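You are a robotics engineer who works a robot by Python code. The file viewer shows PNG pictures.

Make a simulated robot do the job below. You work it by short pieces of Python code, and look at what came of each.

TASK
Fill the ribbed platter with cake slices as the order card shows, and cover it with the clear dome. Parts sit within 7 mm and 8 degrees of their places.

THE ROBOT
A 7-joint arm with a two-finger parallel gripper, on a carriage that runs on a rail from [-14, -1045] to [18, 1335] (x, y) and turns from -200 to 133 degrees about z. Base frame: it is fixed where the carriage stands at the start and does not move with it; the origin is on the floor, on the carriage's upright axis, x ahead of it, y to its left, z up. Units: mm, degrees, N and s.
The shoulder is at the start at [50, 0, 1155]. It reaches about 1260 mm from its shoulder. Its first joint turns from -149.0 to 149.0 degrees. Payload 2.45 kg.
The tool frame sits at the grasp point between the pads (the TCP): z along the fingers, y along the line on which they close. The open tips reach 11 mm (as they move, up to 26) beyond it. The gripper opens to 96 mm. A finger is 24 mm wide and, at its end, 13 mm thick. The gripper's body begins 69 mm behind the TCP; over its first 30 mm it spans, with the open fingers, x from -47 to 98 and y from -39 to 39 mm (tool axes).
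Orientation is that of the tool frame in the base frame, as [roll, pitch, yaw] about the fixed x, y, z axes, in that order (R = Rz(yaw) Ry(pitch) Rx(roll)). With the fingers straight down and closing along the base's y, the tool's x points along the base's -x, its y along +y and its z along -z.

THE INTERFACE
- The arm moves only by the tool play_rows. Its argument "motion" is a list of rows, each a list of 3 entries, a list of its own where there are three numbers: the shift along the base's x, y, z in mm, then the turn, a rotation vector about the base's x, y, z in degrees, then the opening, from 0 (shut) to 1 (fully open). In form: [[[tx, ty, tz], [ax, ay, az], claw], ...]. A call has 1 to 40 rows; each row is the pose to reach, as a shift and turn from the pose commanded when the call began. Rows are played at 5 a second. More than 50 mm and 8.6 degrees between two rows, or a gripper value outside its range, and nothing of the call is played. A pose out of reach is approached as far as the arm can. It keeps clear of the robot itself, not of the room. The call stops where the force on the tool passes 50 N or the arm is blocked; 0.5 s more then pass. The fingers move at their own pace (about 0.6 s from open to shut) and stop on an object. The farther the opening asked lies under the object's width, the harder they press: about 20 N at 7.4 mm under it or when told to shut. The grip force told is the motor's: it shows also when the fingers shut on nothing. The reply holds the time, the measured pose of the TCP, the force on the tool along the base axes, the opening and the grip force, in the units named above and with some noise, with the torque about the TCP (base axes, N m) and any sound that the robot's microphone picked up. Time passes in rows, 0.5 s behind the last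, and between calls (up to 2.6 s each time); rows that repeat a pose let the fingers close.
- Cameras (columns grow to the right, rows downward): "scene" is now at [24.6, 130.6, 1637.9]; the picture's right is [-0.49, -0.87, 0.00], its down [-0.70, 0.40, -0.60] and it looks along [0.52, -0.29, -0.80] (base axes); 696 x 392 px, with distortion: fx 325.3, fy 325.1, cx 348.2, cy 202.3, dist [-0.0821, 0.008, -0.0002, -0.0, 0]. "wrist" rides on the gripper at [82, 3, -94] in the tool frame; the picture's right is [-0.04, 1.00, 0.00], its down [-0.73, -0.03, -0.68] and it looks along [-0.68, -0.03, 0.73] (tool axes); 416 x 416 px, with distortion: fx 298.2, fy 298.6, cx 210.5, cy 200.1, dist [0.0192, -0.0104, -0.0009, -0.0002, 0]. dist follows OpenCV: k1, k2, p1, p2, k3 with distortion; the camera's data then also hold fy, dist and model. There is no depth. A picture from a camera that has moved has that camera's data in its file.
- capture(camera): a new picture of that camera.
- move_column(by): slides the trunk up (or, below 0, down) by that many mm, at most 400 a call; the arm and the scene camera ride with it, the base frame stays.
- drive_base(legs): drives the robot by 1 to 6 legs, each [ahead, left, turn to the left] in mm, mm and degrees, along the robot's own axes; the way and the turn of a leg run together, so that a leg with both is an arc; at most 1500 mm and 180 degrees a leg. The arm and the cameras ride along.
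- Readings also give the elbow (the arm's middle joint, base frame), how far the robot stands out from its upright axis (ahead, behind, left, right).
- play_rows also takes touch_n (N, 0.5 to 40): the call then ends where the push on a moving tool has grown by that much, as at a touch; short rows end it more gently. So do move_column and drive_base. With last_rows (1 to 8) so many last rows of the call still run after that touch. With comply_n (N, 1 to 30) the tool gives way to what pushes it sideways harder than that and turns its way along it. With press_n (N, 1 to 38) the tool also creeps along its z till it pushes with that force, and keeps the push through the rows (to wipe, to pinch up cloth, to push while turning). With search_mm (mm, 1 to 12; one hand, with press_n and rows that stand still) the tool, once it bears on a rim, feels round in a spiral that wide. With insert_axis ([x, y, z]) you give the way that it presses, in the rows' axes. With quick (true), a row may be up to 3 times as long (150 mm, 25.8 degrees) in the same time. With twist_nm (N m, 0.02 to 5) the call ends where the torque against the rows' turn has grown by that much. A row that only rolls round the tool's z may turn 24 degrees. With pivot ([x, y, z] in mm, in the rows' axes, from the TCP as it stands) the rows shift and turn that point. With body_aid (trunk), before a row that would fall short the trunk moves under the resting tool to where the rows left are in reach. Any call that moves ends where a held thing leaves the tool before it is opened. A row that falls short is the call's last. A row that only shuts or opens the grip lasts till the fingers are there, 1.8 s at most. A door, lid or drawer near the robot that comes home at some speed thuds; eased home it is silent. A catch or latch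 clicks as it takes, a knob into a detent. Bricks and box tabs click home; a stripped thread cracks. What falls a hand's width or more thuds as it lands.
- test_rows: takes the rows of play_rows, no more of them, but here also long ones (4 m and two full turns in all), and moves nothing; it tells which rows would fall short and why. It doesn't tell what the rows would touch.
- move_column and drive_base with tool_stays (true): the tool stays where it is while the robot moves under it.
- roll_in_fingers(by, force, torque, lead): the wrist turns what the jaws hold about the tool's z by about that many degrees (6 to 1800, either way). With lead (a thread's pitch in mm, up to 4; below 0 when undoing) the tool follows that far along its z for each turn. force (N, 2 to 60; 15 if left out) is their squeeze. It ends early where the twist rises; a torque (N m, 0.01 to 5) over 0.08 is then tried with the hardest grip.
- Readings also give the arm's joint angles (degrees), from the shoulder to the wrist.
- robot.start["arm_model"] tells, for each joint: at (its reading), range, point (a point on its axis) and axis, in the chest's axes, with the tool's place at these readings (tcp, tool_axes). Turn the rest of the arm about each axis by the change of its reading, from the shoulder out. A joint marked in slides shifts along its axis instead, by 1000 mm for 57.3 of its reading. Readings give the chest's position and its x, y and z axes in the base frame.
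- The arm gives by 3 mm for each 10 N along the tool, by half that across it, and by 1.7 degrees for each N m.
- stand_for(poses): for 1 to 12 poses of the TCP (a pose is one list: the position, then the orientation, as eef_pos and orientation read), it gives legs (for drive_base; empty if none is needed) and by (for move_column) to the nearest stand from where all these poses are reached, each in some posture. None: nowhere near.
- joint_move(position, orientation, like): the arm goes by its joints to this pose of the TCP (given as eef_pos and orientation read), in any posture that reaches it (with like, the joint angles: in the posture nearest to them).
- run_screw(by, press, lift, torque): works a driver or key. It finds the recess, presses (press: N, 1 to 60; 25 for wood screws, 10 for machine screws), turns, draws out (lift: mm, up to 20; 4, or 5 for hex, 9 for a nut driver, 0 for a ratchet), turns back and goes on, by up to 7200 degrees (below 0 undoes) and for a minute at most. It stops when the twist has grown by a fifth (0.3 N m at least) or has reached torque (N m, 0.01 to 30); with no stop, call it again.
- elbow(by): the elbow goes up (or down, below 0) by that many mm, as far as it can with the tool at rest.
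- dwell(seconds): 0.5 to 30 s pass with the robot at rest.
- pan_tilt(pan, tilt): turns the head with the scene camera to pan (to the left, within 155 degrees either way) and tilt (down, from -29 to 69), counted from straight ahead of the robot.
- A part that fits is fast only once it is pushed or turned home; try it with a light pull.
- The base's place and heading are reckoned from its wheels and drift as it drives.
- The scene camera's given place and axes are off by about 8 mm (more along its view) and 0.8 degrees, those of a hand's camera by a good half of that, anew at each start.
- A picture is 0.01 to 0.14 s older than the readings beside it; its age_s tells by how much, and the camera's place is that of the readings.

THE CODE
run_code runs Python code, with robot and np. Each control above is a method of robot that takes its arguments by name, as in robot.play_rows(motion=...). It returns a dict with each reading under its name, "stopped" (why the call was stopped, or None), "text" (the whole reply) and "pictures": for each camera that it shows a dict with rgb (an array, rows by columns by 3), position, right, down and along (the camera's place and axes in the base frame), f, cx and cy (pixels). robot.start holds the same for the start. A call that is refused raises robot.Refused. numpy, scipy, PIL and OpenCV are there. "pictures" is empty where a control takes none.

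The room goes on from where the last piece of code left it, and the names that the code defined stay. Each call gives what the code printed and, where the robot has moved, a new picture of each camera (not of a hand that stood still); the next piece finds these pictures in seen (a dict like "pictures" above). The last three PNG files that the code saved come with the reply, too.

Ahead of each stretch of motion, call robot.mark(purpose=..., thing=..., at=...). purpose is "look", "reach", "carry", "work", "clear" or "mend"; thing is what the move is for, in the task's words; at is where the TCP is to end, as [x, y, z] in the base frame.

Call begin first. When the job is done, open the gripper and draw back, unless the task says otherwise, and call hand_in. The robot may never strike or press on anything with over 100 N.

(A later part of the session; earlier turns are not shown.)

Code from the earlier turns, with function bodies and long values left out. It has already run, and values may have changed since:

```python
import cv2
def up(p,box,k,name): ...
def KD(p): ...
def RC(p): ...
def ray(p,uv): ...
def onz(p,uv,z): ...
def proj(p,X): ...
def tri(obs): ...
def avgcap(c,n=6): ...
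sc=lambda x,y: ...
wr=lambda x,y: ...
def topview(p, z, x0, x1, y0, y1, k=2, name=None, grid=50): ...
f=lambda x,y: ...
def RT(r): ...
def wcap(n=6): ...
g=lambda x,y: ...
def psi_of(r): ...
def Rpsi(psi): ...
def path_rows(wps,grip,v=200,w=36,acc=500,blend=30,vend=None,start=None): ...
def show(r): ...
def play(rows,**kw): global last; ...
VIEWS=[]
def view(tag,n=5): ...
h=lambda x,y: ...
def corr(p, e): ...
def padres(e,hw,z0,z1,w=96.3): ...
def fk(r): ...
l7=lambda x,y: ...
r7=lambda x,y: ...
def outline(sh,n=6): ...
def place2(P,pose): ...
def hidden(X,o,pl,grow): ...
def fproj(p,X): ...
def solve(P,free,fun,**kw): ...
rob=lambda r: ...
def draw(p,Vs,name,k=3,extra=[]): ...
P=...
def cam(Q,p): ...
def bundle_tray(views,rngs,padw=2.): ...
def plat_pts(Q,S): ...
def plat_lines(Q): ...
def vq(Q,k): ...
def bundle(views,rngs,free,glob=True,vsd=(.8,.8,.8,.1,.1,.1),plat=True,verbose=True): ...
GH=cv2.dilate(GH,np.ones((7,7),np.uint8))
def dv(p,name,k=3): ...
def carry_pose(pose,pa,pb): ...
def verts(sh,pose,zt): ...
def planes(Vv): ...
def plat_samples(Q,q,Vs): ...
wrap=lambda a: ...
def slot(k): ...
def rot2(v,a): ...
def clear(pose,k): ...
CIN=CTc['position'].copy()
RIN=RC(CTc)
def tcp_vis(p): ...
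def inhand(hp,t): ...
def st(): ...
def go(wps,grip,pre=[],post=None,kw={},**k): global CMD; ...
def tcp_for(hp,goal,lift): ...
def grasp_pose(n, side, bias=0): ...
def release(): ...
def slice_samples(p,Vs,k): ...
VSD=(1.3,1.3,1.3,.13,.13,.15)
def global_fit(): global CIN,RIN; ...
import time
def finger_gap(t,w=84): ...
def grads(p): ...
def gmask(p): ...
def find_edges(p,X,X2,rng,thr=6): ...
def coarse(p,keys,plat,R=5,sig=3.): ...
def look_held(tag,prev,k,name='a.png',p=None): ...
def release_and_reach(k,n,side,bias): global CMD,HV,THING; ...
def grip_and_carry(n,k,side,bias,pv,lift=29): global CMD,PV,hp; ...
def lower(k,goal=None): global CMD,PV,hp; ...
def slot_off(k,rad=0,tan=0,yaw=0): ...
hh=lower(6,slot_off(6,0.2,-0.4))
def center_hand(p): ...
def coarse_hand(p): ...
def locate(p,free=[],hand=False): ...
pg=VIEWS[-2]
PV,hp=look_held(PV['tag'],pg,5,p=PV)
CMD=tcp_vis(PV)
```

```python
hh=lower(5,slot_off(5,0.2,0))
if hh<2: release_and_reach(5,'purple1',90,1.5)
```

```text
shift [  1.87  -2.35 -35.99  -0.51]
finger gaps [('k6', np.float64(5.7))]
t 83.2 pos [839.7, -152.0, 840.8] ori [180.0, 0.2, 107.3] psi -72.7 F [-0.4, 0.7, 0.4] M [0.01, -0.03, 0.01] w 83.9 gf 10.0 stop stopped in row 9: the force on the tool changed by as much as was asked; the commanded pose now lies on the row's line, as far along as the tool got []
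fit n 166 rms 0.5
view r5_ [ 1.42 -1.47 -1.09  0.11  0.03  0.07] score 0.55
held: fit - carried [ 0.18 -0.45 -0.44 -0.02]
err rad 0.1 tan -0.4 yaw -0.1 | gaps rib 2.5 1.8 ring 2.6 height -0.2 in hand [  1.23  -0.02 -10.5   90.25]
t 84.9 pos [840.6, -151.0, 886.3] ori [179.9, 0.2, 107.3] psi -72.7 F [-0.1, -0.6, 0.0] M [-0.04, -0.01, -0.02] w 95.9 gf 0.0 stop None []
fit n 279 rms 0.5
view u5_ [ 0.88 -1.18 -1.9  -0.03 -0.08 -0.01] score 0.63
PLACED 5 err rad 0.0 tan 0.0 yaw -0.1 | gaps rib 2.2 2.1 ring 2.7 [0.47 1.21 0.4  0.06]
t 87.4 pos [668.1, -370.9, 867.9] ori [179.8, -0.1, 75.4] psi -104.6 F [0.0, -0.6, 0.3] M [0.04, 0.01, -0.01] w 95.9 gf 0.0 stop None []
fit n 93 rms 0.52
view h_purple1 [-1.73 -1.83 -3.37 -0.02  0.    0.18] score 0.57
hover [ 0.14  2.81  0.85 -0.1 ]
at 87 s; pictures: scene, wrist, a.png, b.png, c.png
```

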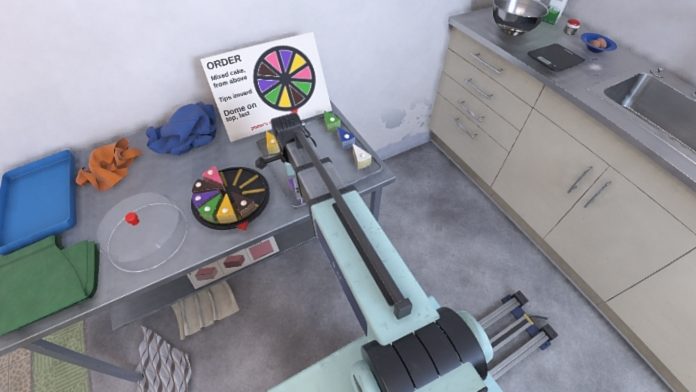

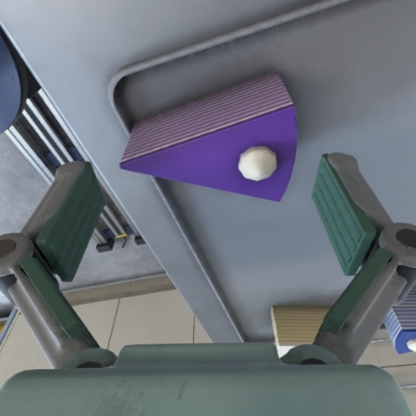

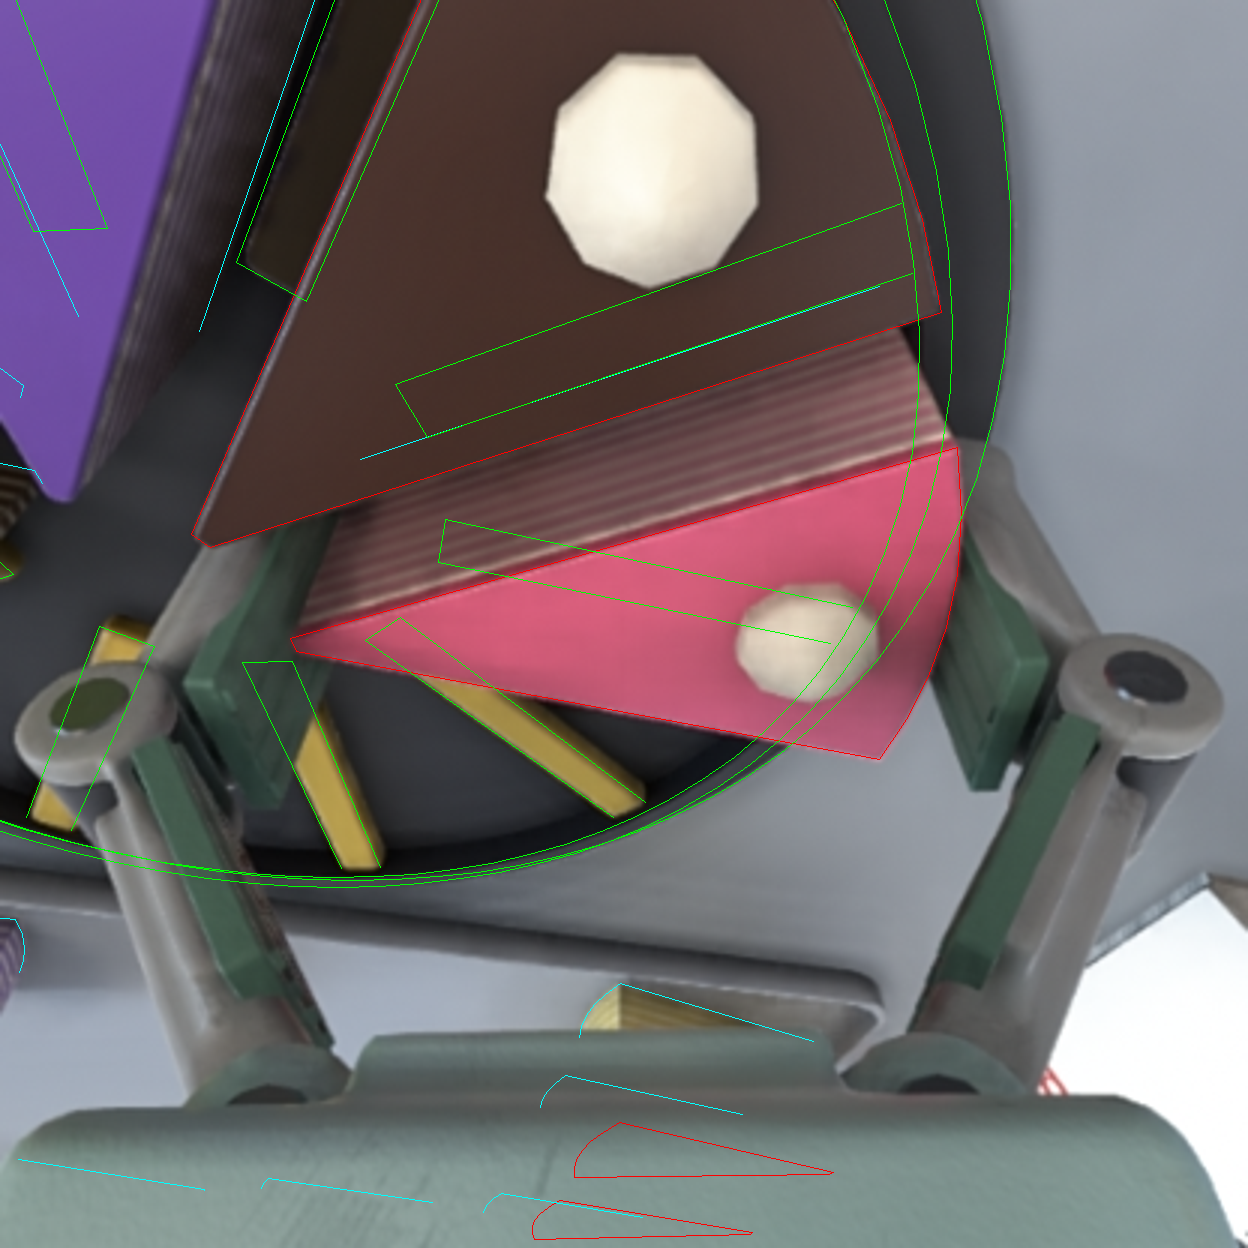

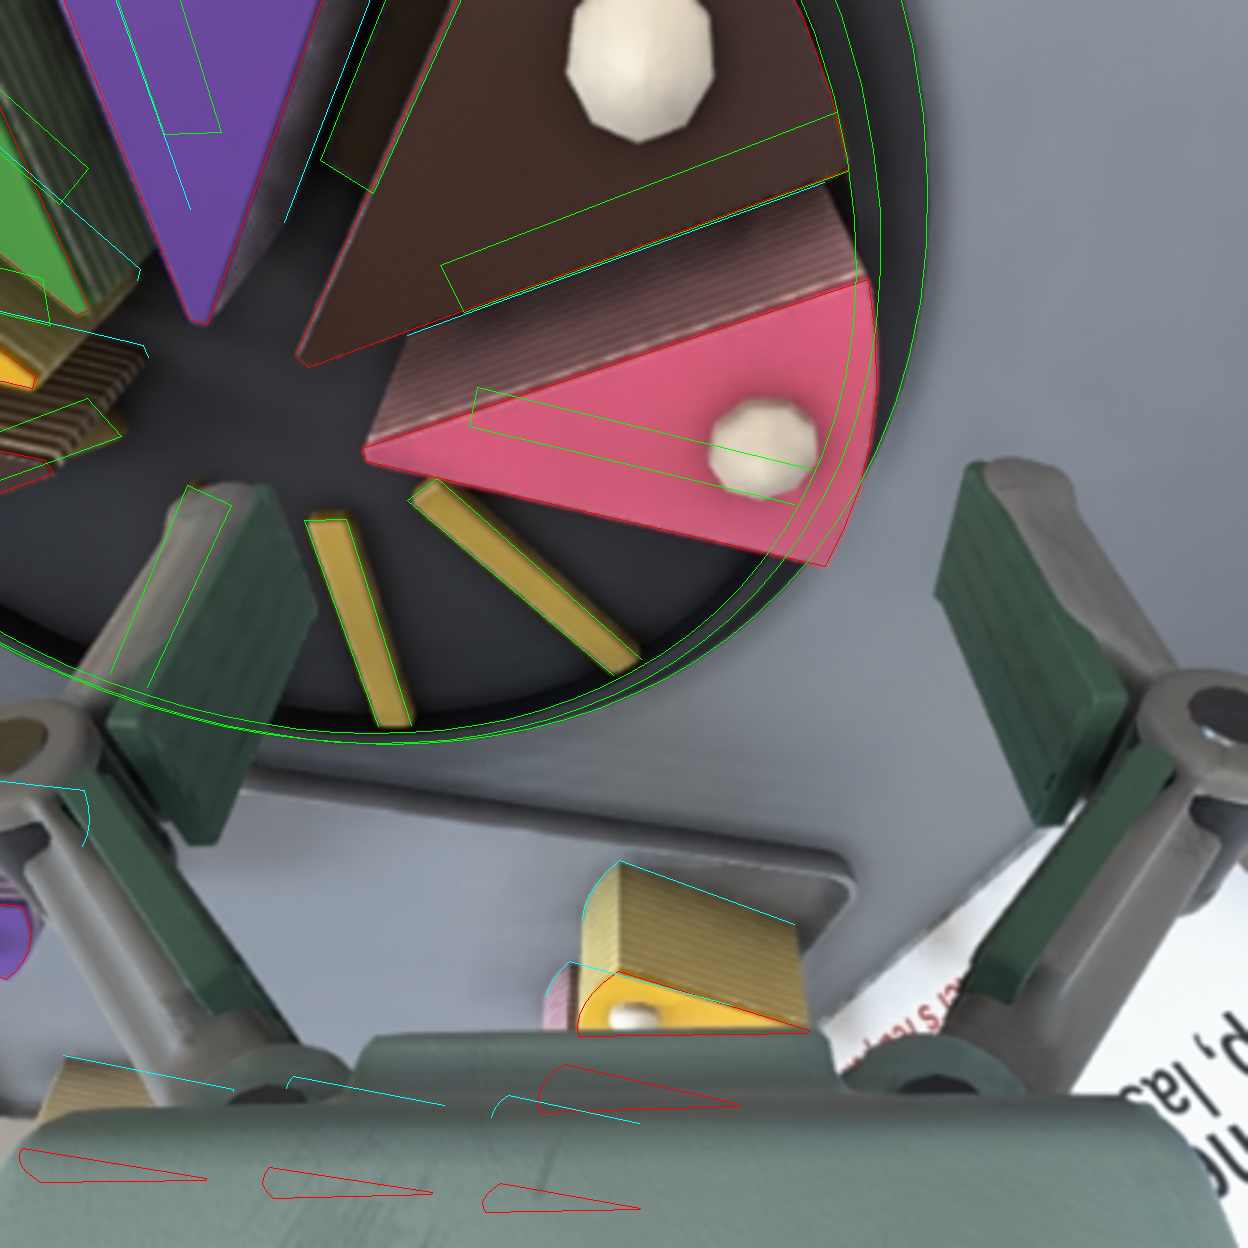

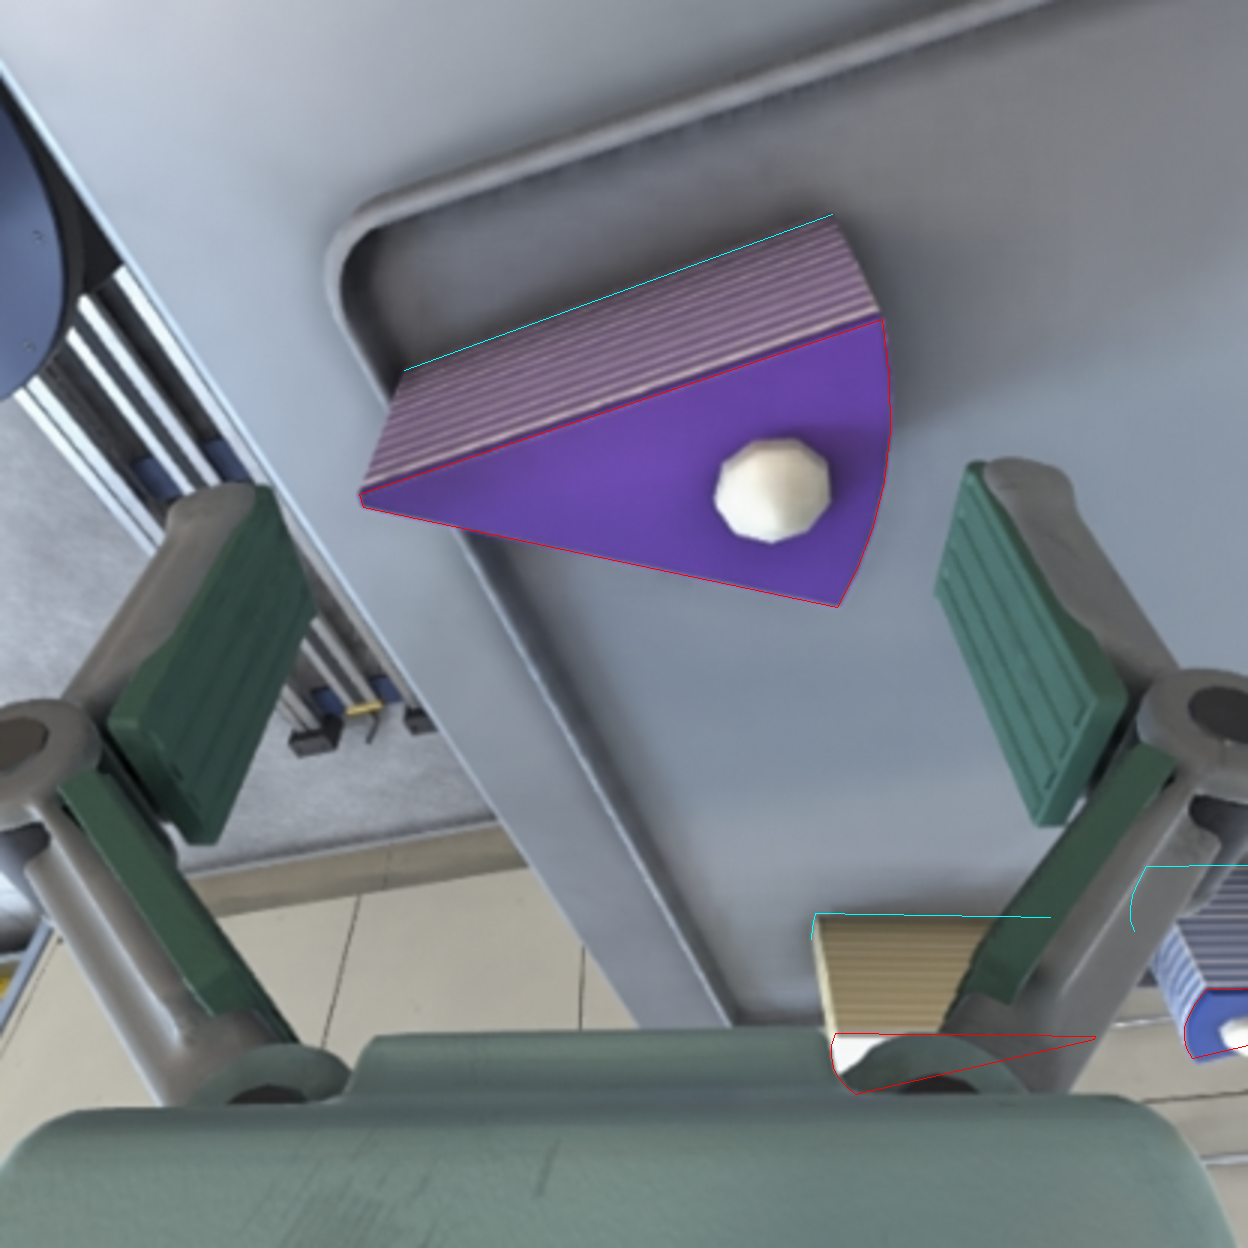

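```python
_V=list(VIEWS)
VIEWS[:]=[p for p in _V if p['tag'][0] in'hui' or p['tag']=='p0']
t=time.time();global_fit();print(time.time()-t)
for p in VIEWS: print(p['tag'],P['v'+p['tag']],tcp_vis(p)[:3]-p['tcp'])
VIEWS[:]=_V
ys=[]
for p in VIEWS:
    if p['tag'] in('g9_','q9_','g5_','q5_','q7_'):
        bundle([p],[2.5,2,2],['hand'+p['tag']],glob=False,vsd=VSD,verbose=False);q=cam(P,p);Rt=RC(q)@RIN.T
        ys.append(Rt.T@(P['hand'+p['tag']][[0,1,3]]-q['position'])+CIN)
print(np.array(ys));CIN[1]-=np.median(np.array(ys)[:,1])+.15
locate(HV)
e=grip_and_carry('purple1',4,90,1.5,HV,lift=30)
```

```text
fit n 7016 rms 0.42
sh [83.63  1.24 26.97  4.35 40.87  1.67] [0.15 0.05 0.06 0.06 0.13 0.16]
zt [844.36] [1.19]
E [ 1.56 -0.72  1.32  0.29  0.13  0.01] [0.3  0.76 0.92 0.04 0.07 0.08]
pl [ 774.  -170.7   -0.9] [0.44 0.45 0.1 ]
ps [811.15   4.93   4.7   40.01 112.73 116.97   7.39 126.72] [1.19 0.11 0.04 0.12 0.2  0.23 0.11 0.22]
blue [ 818.74 -617.65    2.2 ] [0.6  0.59 0.24]
brown1 [ 708.78 -537.94    2.43] [0.5  0.51 0.21]
brown2 [ 818.66 -537.89    0.26] [0.5  0.5  0.17]
green1 [ 817.96 -377.77    1.05] [0.39 0.41 0.21]
green2 [ 929.6  -617.23    0.56] [0.66 0.66 0.43]
k0 [ 708.99 -191.39   17.42] [0.43 0.45 0.19]
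k5 [ 838.99 -150.47 -162.91] [0.49 0.5  0.32]
k6 [ 813.69 -114.47 -126.64] [0.51 0.51 0.22]
k7 [ 774.11 -103.82  -90.12] [0.51 0.51 0.18]
k8 [ 733.95 -114.38  -54.56] [0.49 0.51 0.18]
k9 [ 709.76 -148.92  -19.37] [0.47 0.48 0.18]
pink1 [ 818.24 -458.31   -1.81] [0.43 0.44 0.17]
pink2 [ 928.24 -457.59    1.07] [0.51 0.5  0.26]
purple1 [ 668.62 -370.7   165.65] [0.41 0.44 0.21]
purple2 [ 929.09 -537.59   -1.87] [0.57 0.56 0.27]
white [ 708.83 -618.36   -0.92] [0.6  0.59 0.2 ]
yellow1 [ 708.42 -458.55    0.26] [0.43 0.45 0.19]
yellow2 [ 927.71 -378.15   -1.21] [0.47 0.48 0.27]
[ 82.67   4.8  -92.33]
53.35278129577637
in0 [0.05 0.23 0.36 0.12 0.09 0.03] [-0.57  1.    1.41]
h0 [ 0.07  1.27  0.34 -0.01 -0.01  0.05] [-1.2  -0.15  2.22]
p0 [-0.8   0.1  -0.57 -0.01 -0.07  0.01] [-0.23 -0.03 -0.6 ]
u0 [-0.37 -0.99  0.13 -0.08  0.04  0.03] [ 0.15 -0.86  1.15]
h1 [ 0.19 -0.59 -0.46  0.14  0.03  0.01] [-0.65  0.5   1.15]
u9_ [-2.83 -1.68 -0.43 -0.12 -0.08  0.  ] [-1.61  0.47 -0.01]
h_green1 [ 0.29 -0.4  -1.21  0.05 -0.03  0.01] [-0.28 -0.06 -0.17]
u8_ [-0.56 -1.47 -1.04 -0.15 -0.02  0.03] [-0.46 -0.87 -0.31]
h_purple2 [-0.52 -0.17 -0.67  0.14  0.17 -0.15] [-1.03  0.87  0.9 ]
u7_ [ 1.45 -1.91  0.5  -0.07 -0.02 -0.01] [0.81 0.01 0.34]
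h_brown2 [-0.1  -0.95  0.29  0.18 -0.02  0.  ] [-0.3  -0.37  0.97]
u6_ [ 0.04 -1.36 -0.05 -0.13 -0.04 -0.01] [-0.8  -0.06 -1.47]
h_pink1 [ 0.33  1.24 -0.55  0.11 -0.11 -0.04] [-0.7   0.5   0.96]
u5_ [ 0.17 -0.21 -0.83 -0.05 -0.01 -0.04] [-0.42 -0.35 -1.02]
h_purple1 [-1.11 -0.62 -2.36 -0.01 -0.02  0.11] [0.32 0.84 1.53]
[[  1.75  -0.04 -10.09]
 [  1.53  -0.19  -9.96]
 [  2.28  -0.04  -9.22]
 [  1.36  -0.02 -10.34]
 [  2.04  -0.24 -10.84]]
fit n 92 rms 0.51
view h_purple1 [-1.21 -0.6  -2.43  0.    0.    0.14] score 0.57
to grasp [ -0.18  -2.12 -35.     0.12]
t 88.5 pos [668.1, -371.9, 833.3] ori [179.8, -0.1, 75.5] psi -104.5 F [-0.4, -1.0, -0.1] M [-0.01, -0.02, -0.04] w 95.9 gf 0.1 stop None []
t 89.3 pos [668.1, -371.8, 833.4] ori [179.8, -0.1, 75.5] psi -104.5 F [-0.9, 0.0, 0.7] M [0.04, -0.02, -0.02] w 84.0 gf 9.2 stop None ['mean force: [-0.24, 0.03, 0.43]']
fit n 102 rms 0.61
view g4_ [-0.73 -0.21  0.34 -0.01  0.   -0.07] score 0.41
held [ 668.89 -373.22  165.05  843.61] was [ 668.62 -370.7   165.65] in hand [ 0.84  0.06 -9.59 90.66] [ 0.36 -1.86 -0.47  0.05]
t 92.3 pos [839.8, -193.8, 871.6] ori [-179.8, 0.0, 71.6] psi -108.4 F [0.7, -0.2, -0.5] M [0.01, 0.03, 0.0] w 84.0 gf 9.8 stop None []
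fit n 187 rms 0.48
view q4_ [-0.34 -1.27 -0.18  0.04 -0.04 -0.09] score 0.69
held: fit - carried [-0.1   1.01  1.44  0.66]
err rad 1.3 tan -1.2 yaw 0.6 | gaps rib 3.4 1.3 ring 1.3 height 29.1 in hand [  1.07  -0.64 -10.18  89.94]
off cmd [ 1.41 -1.99 -1.46 -0.11]
finger gaps [('k5', np.float64(5.4))]
at 92 s; pictures: scene, wrist, b.png, c.png
```

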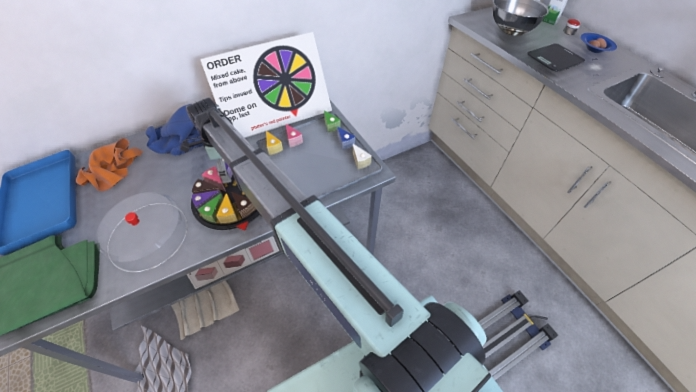

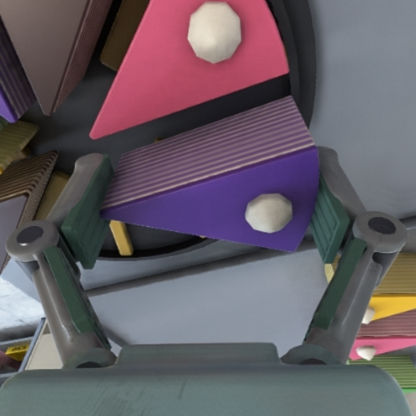

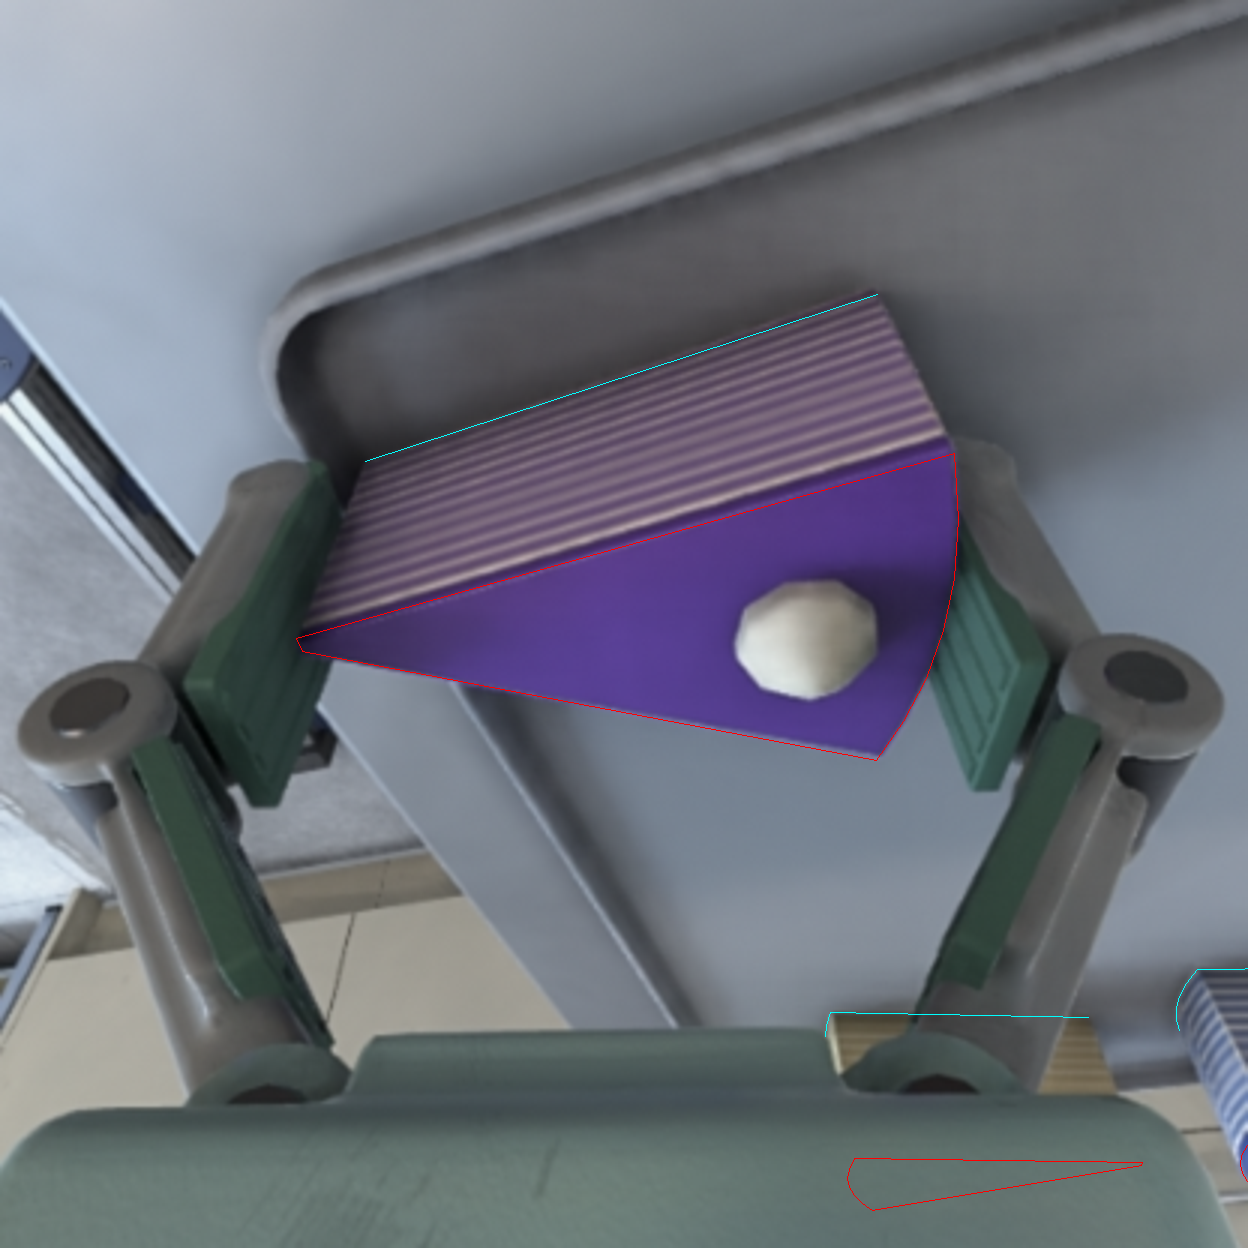

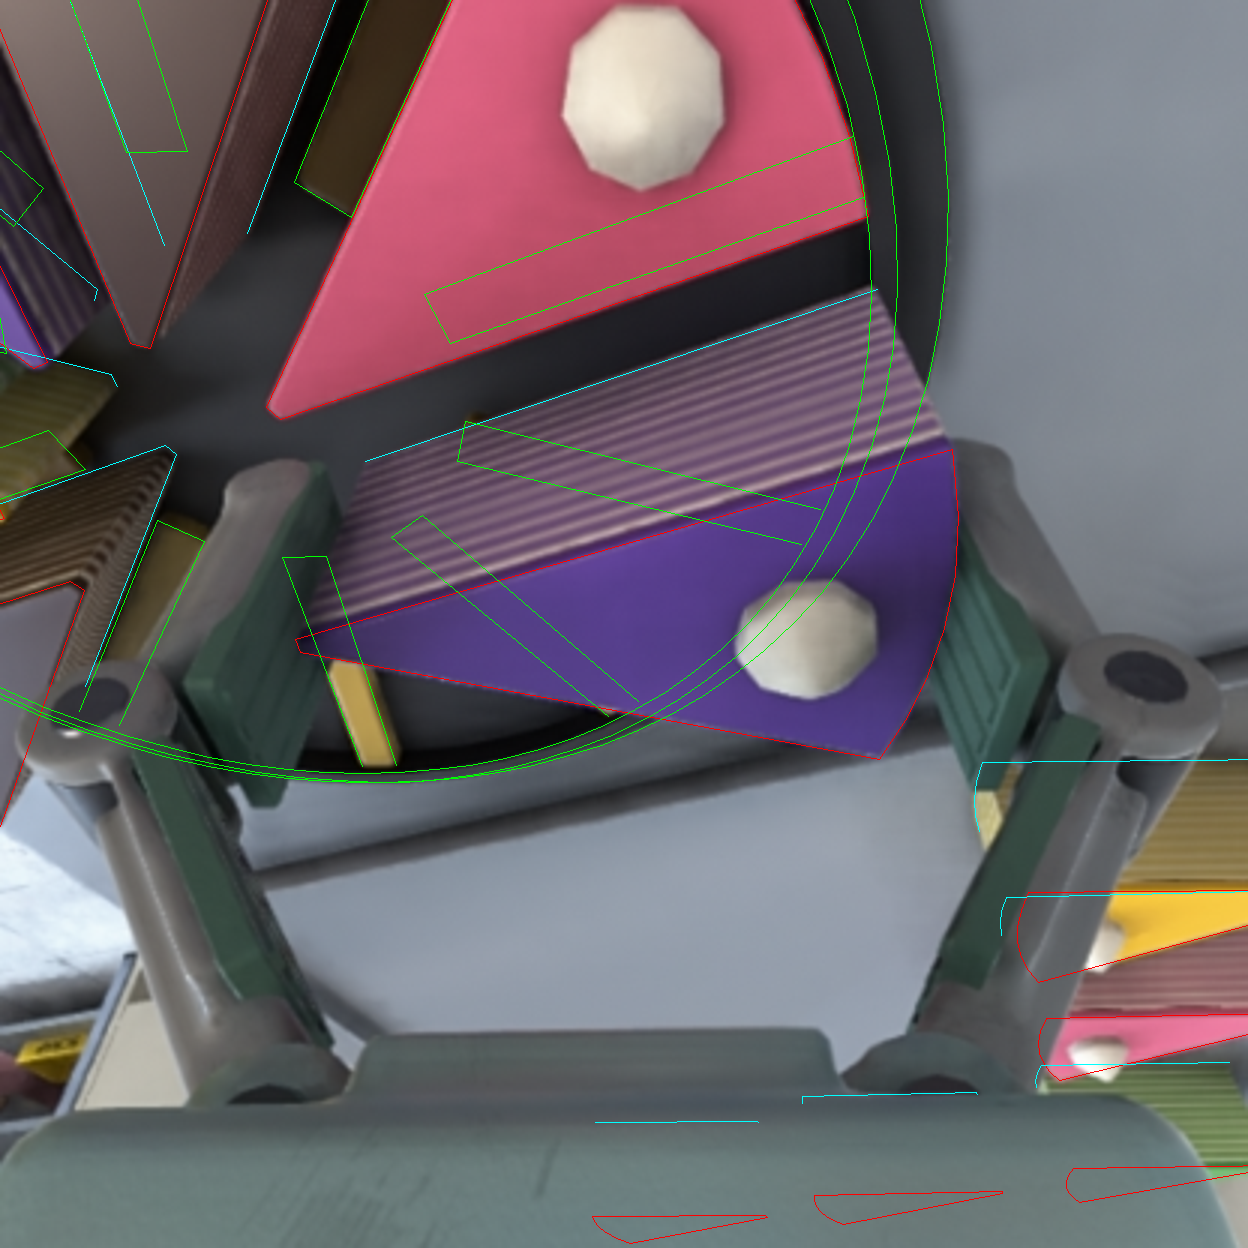

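```python
hh=lower(4,slot_off(4,0,0))
if hh<2: release_and_reach(4,'yellow2',-90,2.0)
```

```text
shift [ -0.83   1.55 -31.34  -0.61]
finger gaps [('k5', np.float64(3.6))]
t 94.7 pos [839.0, -192.7, 841.2] ori [-179.9, 0.1, 71.0] psi -109.0 F [-0.4, 0.0, 0.2] M [0.0, -0.05, 0.0] w 84.0 gf 10.4 stop stopped in row 8: the force on the tool changed by as much as was asked; the commanded pose now lies on the row's line, as far along as the tool got []
fit n 160 rms 0.42
view r4_ [-0.26 -0.21 -0.04 -0.06 -0.04 -0.01] score 0.73
held: fit - carried [-0.02  0.09  0.5   0.09]
err rad -0.1 tan -0.0 yaw 0.2 | gaps rib 2.2 2.2 ring 2.7 height 0.1 in hand [  1.05  -0.55 -10.29  89.69]
t 96.4 pos [838.1, -194.1, 885.4] ori [-179.9, 0.0, 71.0] psi -109.0 F [0.8, -0.1, 0.0] M [-0.01, 0.01, 0.0] w 96.1 gf 0.0 stop None []
fit n 217 rms 0.32
view u4_ [-0.06 -1.92 -1.01 -0.07  0.06 -0.01] score 0.71
PLACED 4 err rad -0.2 tan 0.3 yaw -0.1 | gaps rib 1.9 2.5 ring 2.8 [-0.69 -0.61  0.54  0.02]
t 98.7 pos [926.2, -375.6, 869.5] ori [179.9, -0.2, 88.8] psi -91.2 F [-0.3, 0.6, -0.7] M [-0.01, -0.02, 0.06] w 96.1 gf 0.1 stop None []
fit n 180 rms 0.47
view h_yellow2 [-1.4  -0.82 -2.25  0.09 -0.01 -0.01] score 0.58
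hover [-2.16  0.13  2.42  0.19]
at 99 s; pictures: scene, wrist, a.png, b.png, c.png
```

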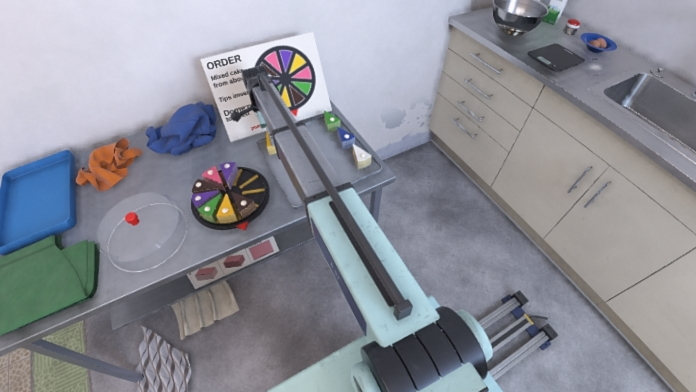

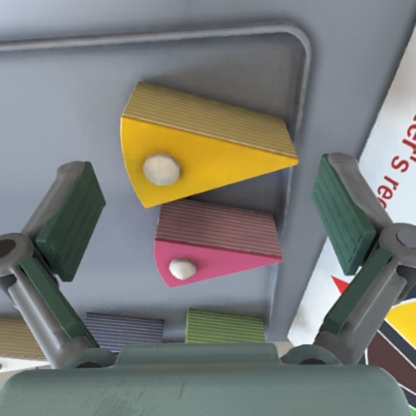

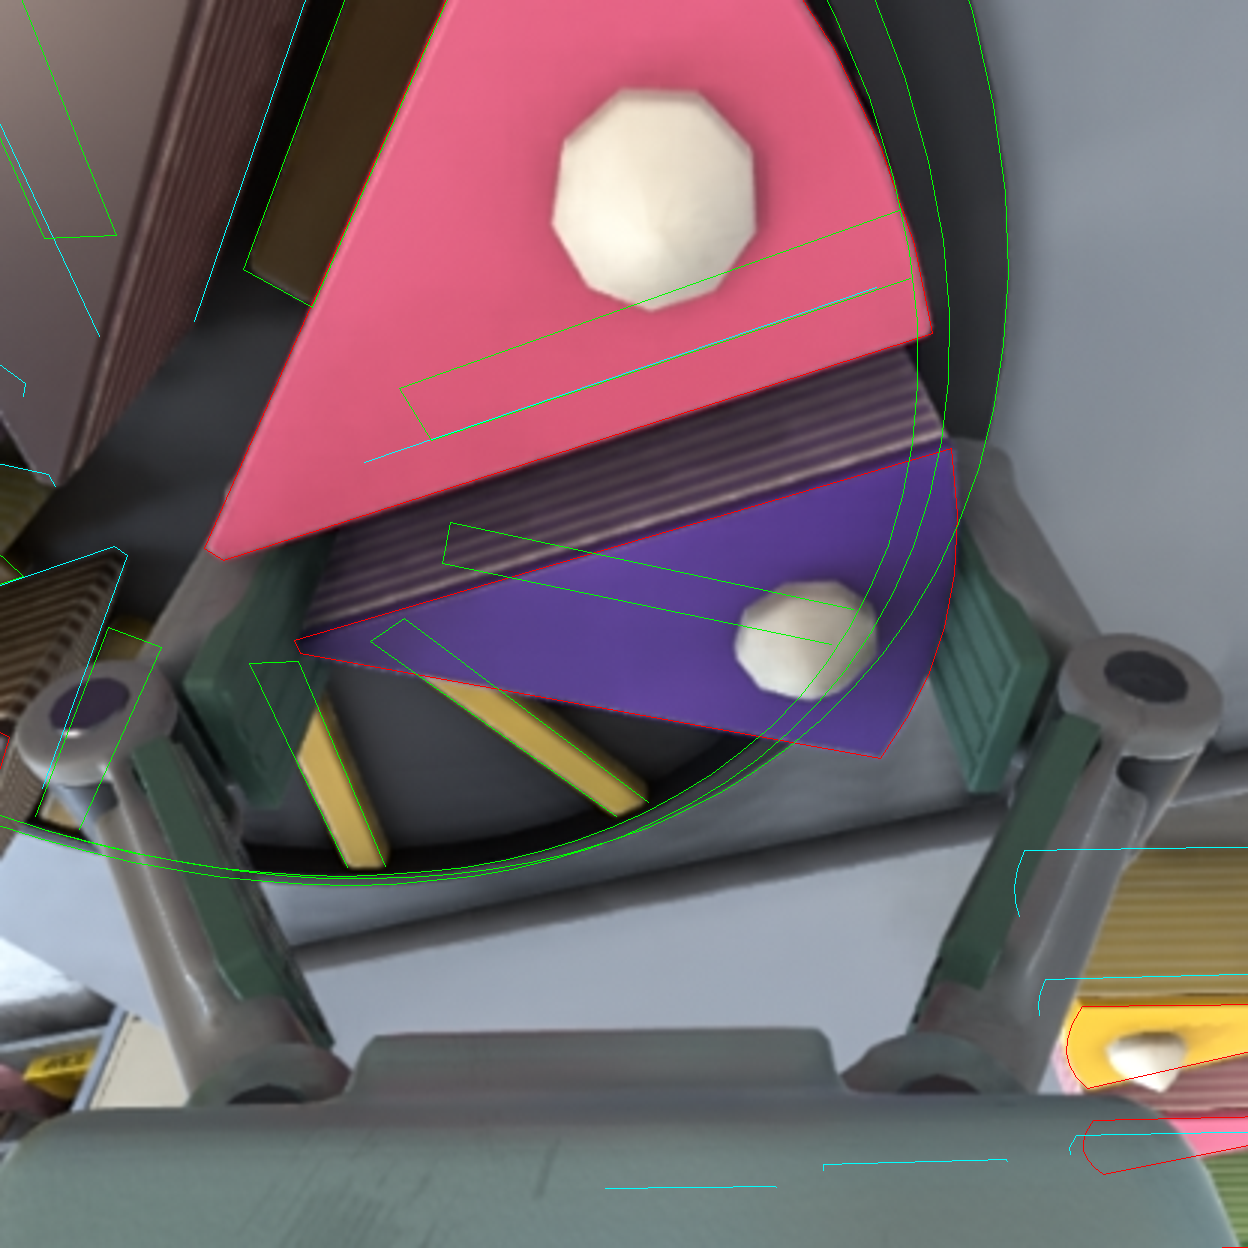

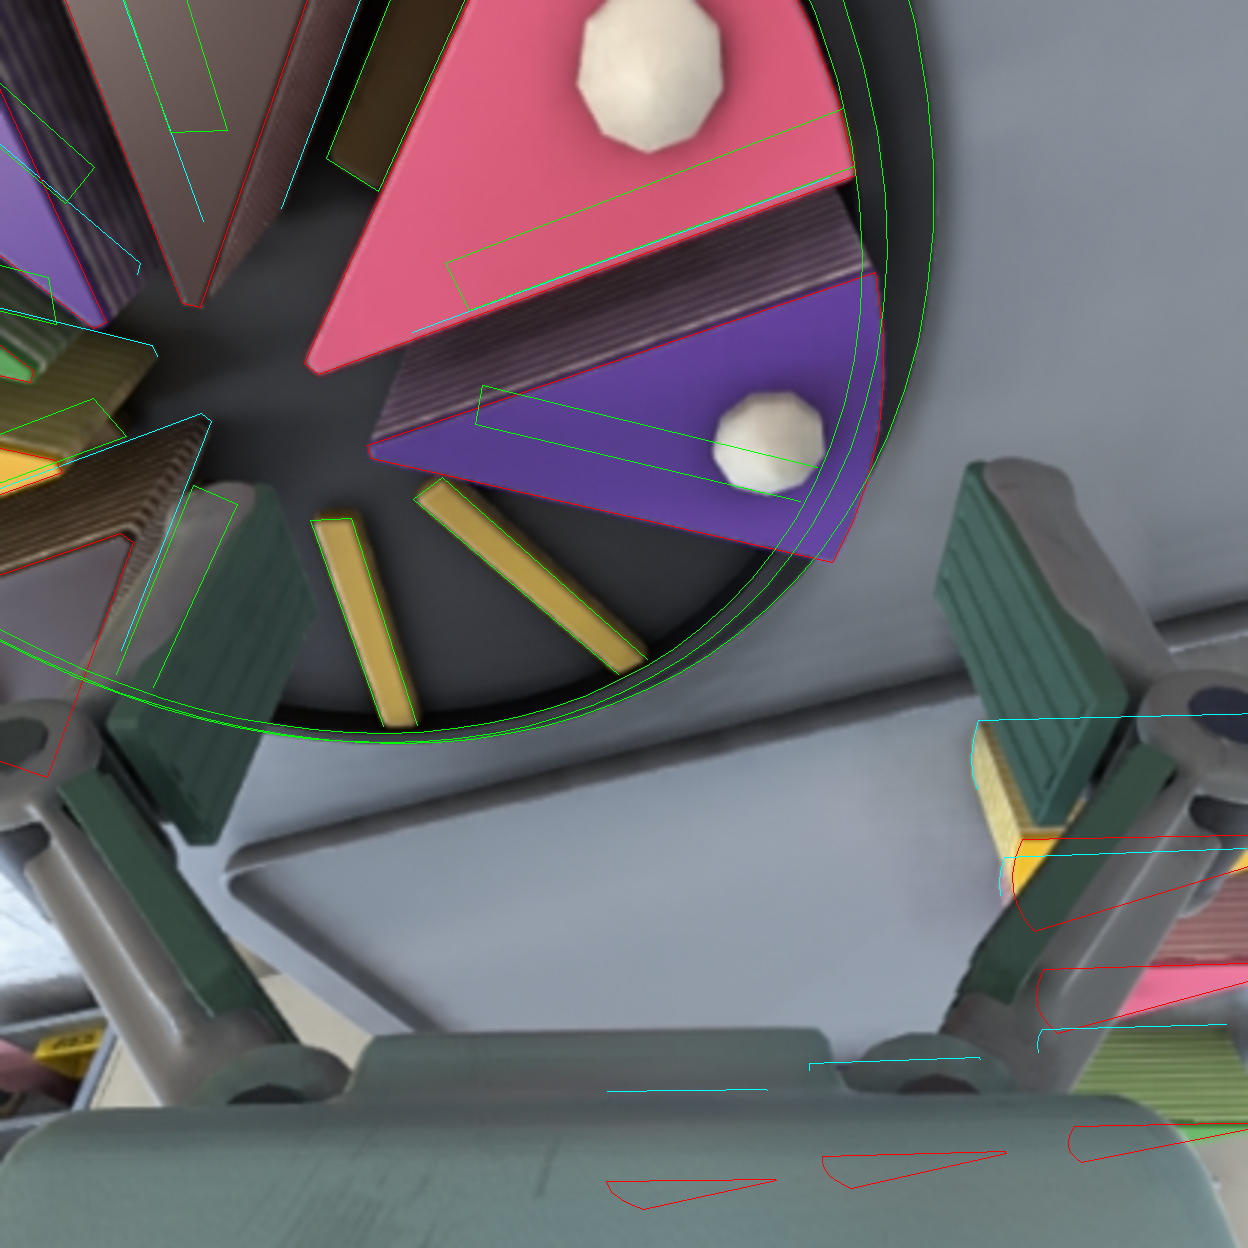

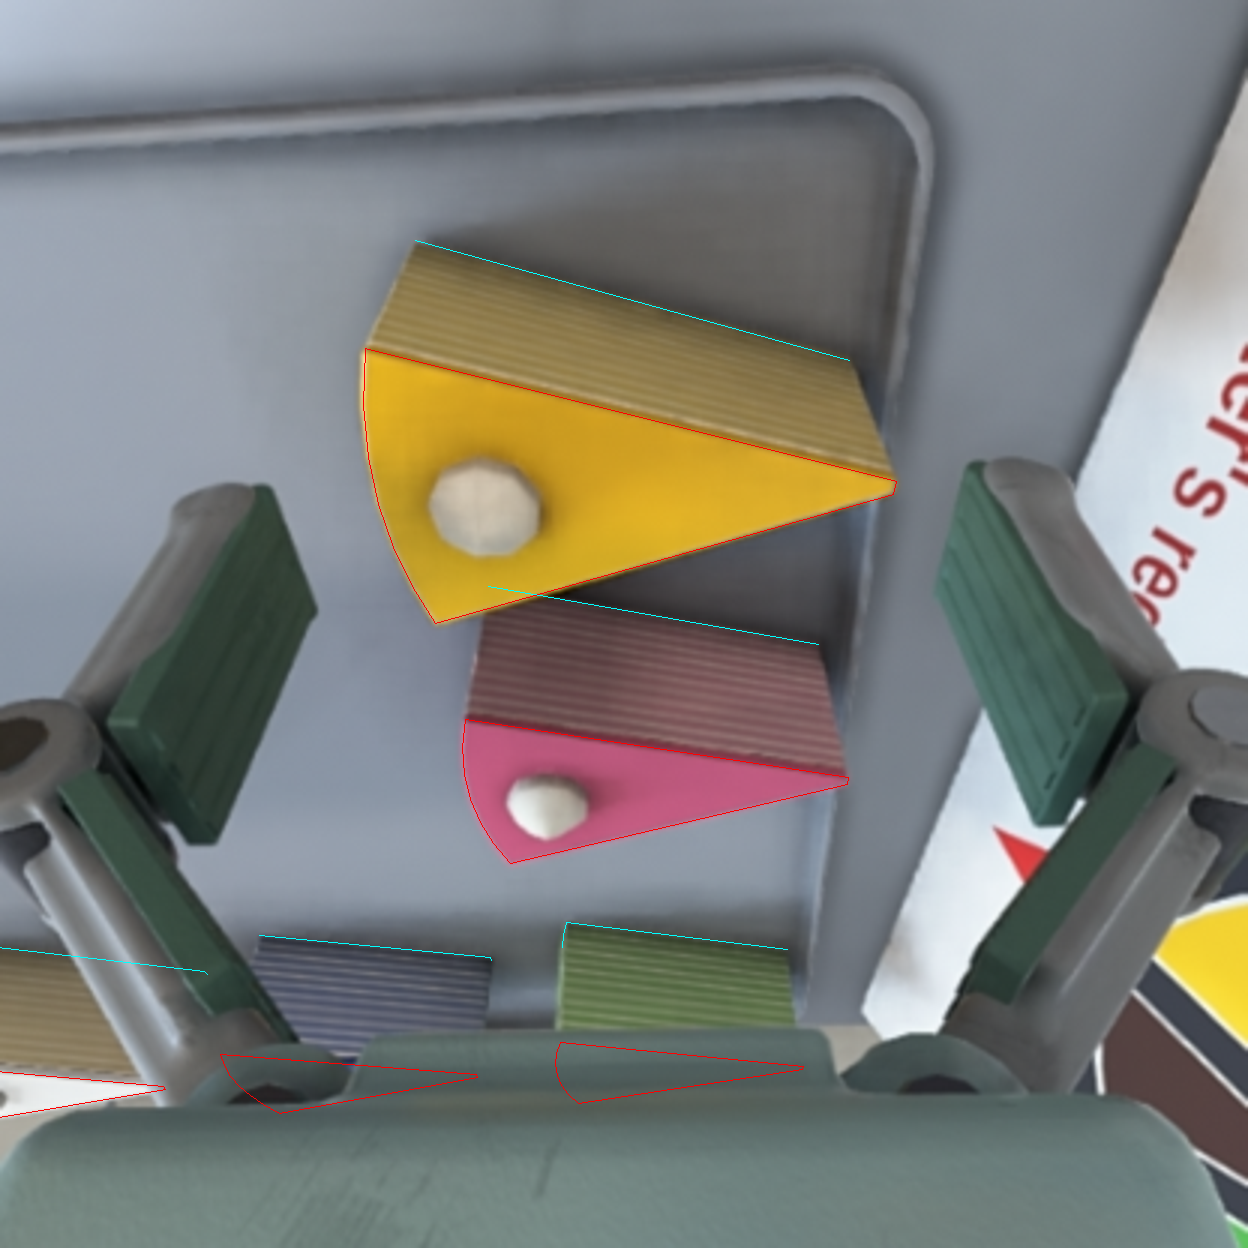

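```python
GH=GH|cv2.fillPoly(np.zeros_like(GH),[(np.array([(890,440),(950,440),(960,700),(975,800),(870,590)])/3).astype(np.int32),(np.array([(330,460),(375,590),(280,810),(300,600)])/3).astype(np.int32)],1)
e=grip_and_carry('yellow2',3,-90,2.0,HV,lift=30)
```

```text
to grasp [  2.16  -0.13 -36.42  -0.19]
t 99.9 pos [928.5, -375.9, 834.6] ori [179.9, -0.1, 88.8] psi -91.2 F [-0.6, 0.1, -0.5] M [0.03, 0.01, 0.01] w 96.1 gf 0.0 stop None []
t 100.6 pos [928.5, -375.9, 834.6] ori [179.9, -0.2, 88.8] psi -91.2 F [-0.3, -0.3, 0.6] M [0.0, 0.0, -0.02] w 84.1 gf 9.3 stop None ['mean force: [-0.14, 0.25, 0.14]']
fit n 130 rms 0.41
view g3_ [ 0.06 -1.87 -0.39 -0.11 -0.1  -0.16] score 0.56
held [ 927.97 -378.     -0.75  844.28] was [ 927.71 -378.15   -1.21] in hand [ -2.42  -0.38  -9.24 -90.37] [0.65 0.56 0.54 0.09]
t 105.7 pos [811.9, -227.8, 872.2] ori [179.9, 0.0, -145.5] psi 34.5 F [0.4, -0.4, -1.1] M [-0.03, -0.02, -0.02] w 84.1 gf 10.1 stop None []
fit n 185 rms 0.42
view q3_ [-0.03  0.03  0.46  0.07 -0.04  0.07] score 0.67
held: fit - carried [-0.24 -0.02 -0.31  0.05]
err rad 0.2 tan 0.7 yaw -0.4 | gaps rib 1.6 2.7 ring 2.5 height 28.3 in hand [ -2.33  -0.22  -9.27 -90.21]
off cmd [ 0.79  0.17 -1.69 -0.23]
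finger gaps [('k4', np.float64(3.9))]
at 106 s; pictures: scene, wrist, b.png, c.png
```

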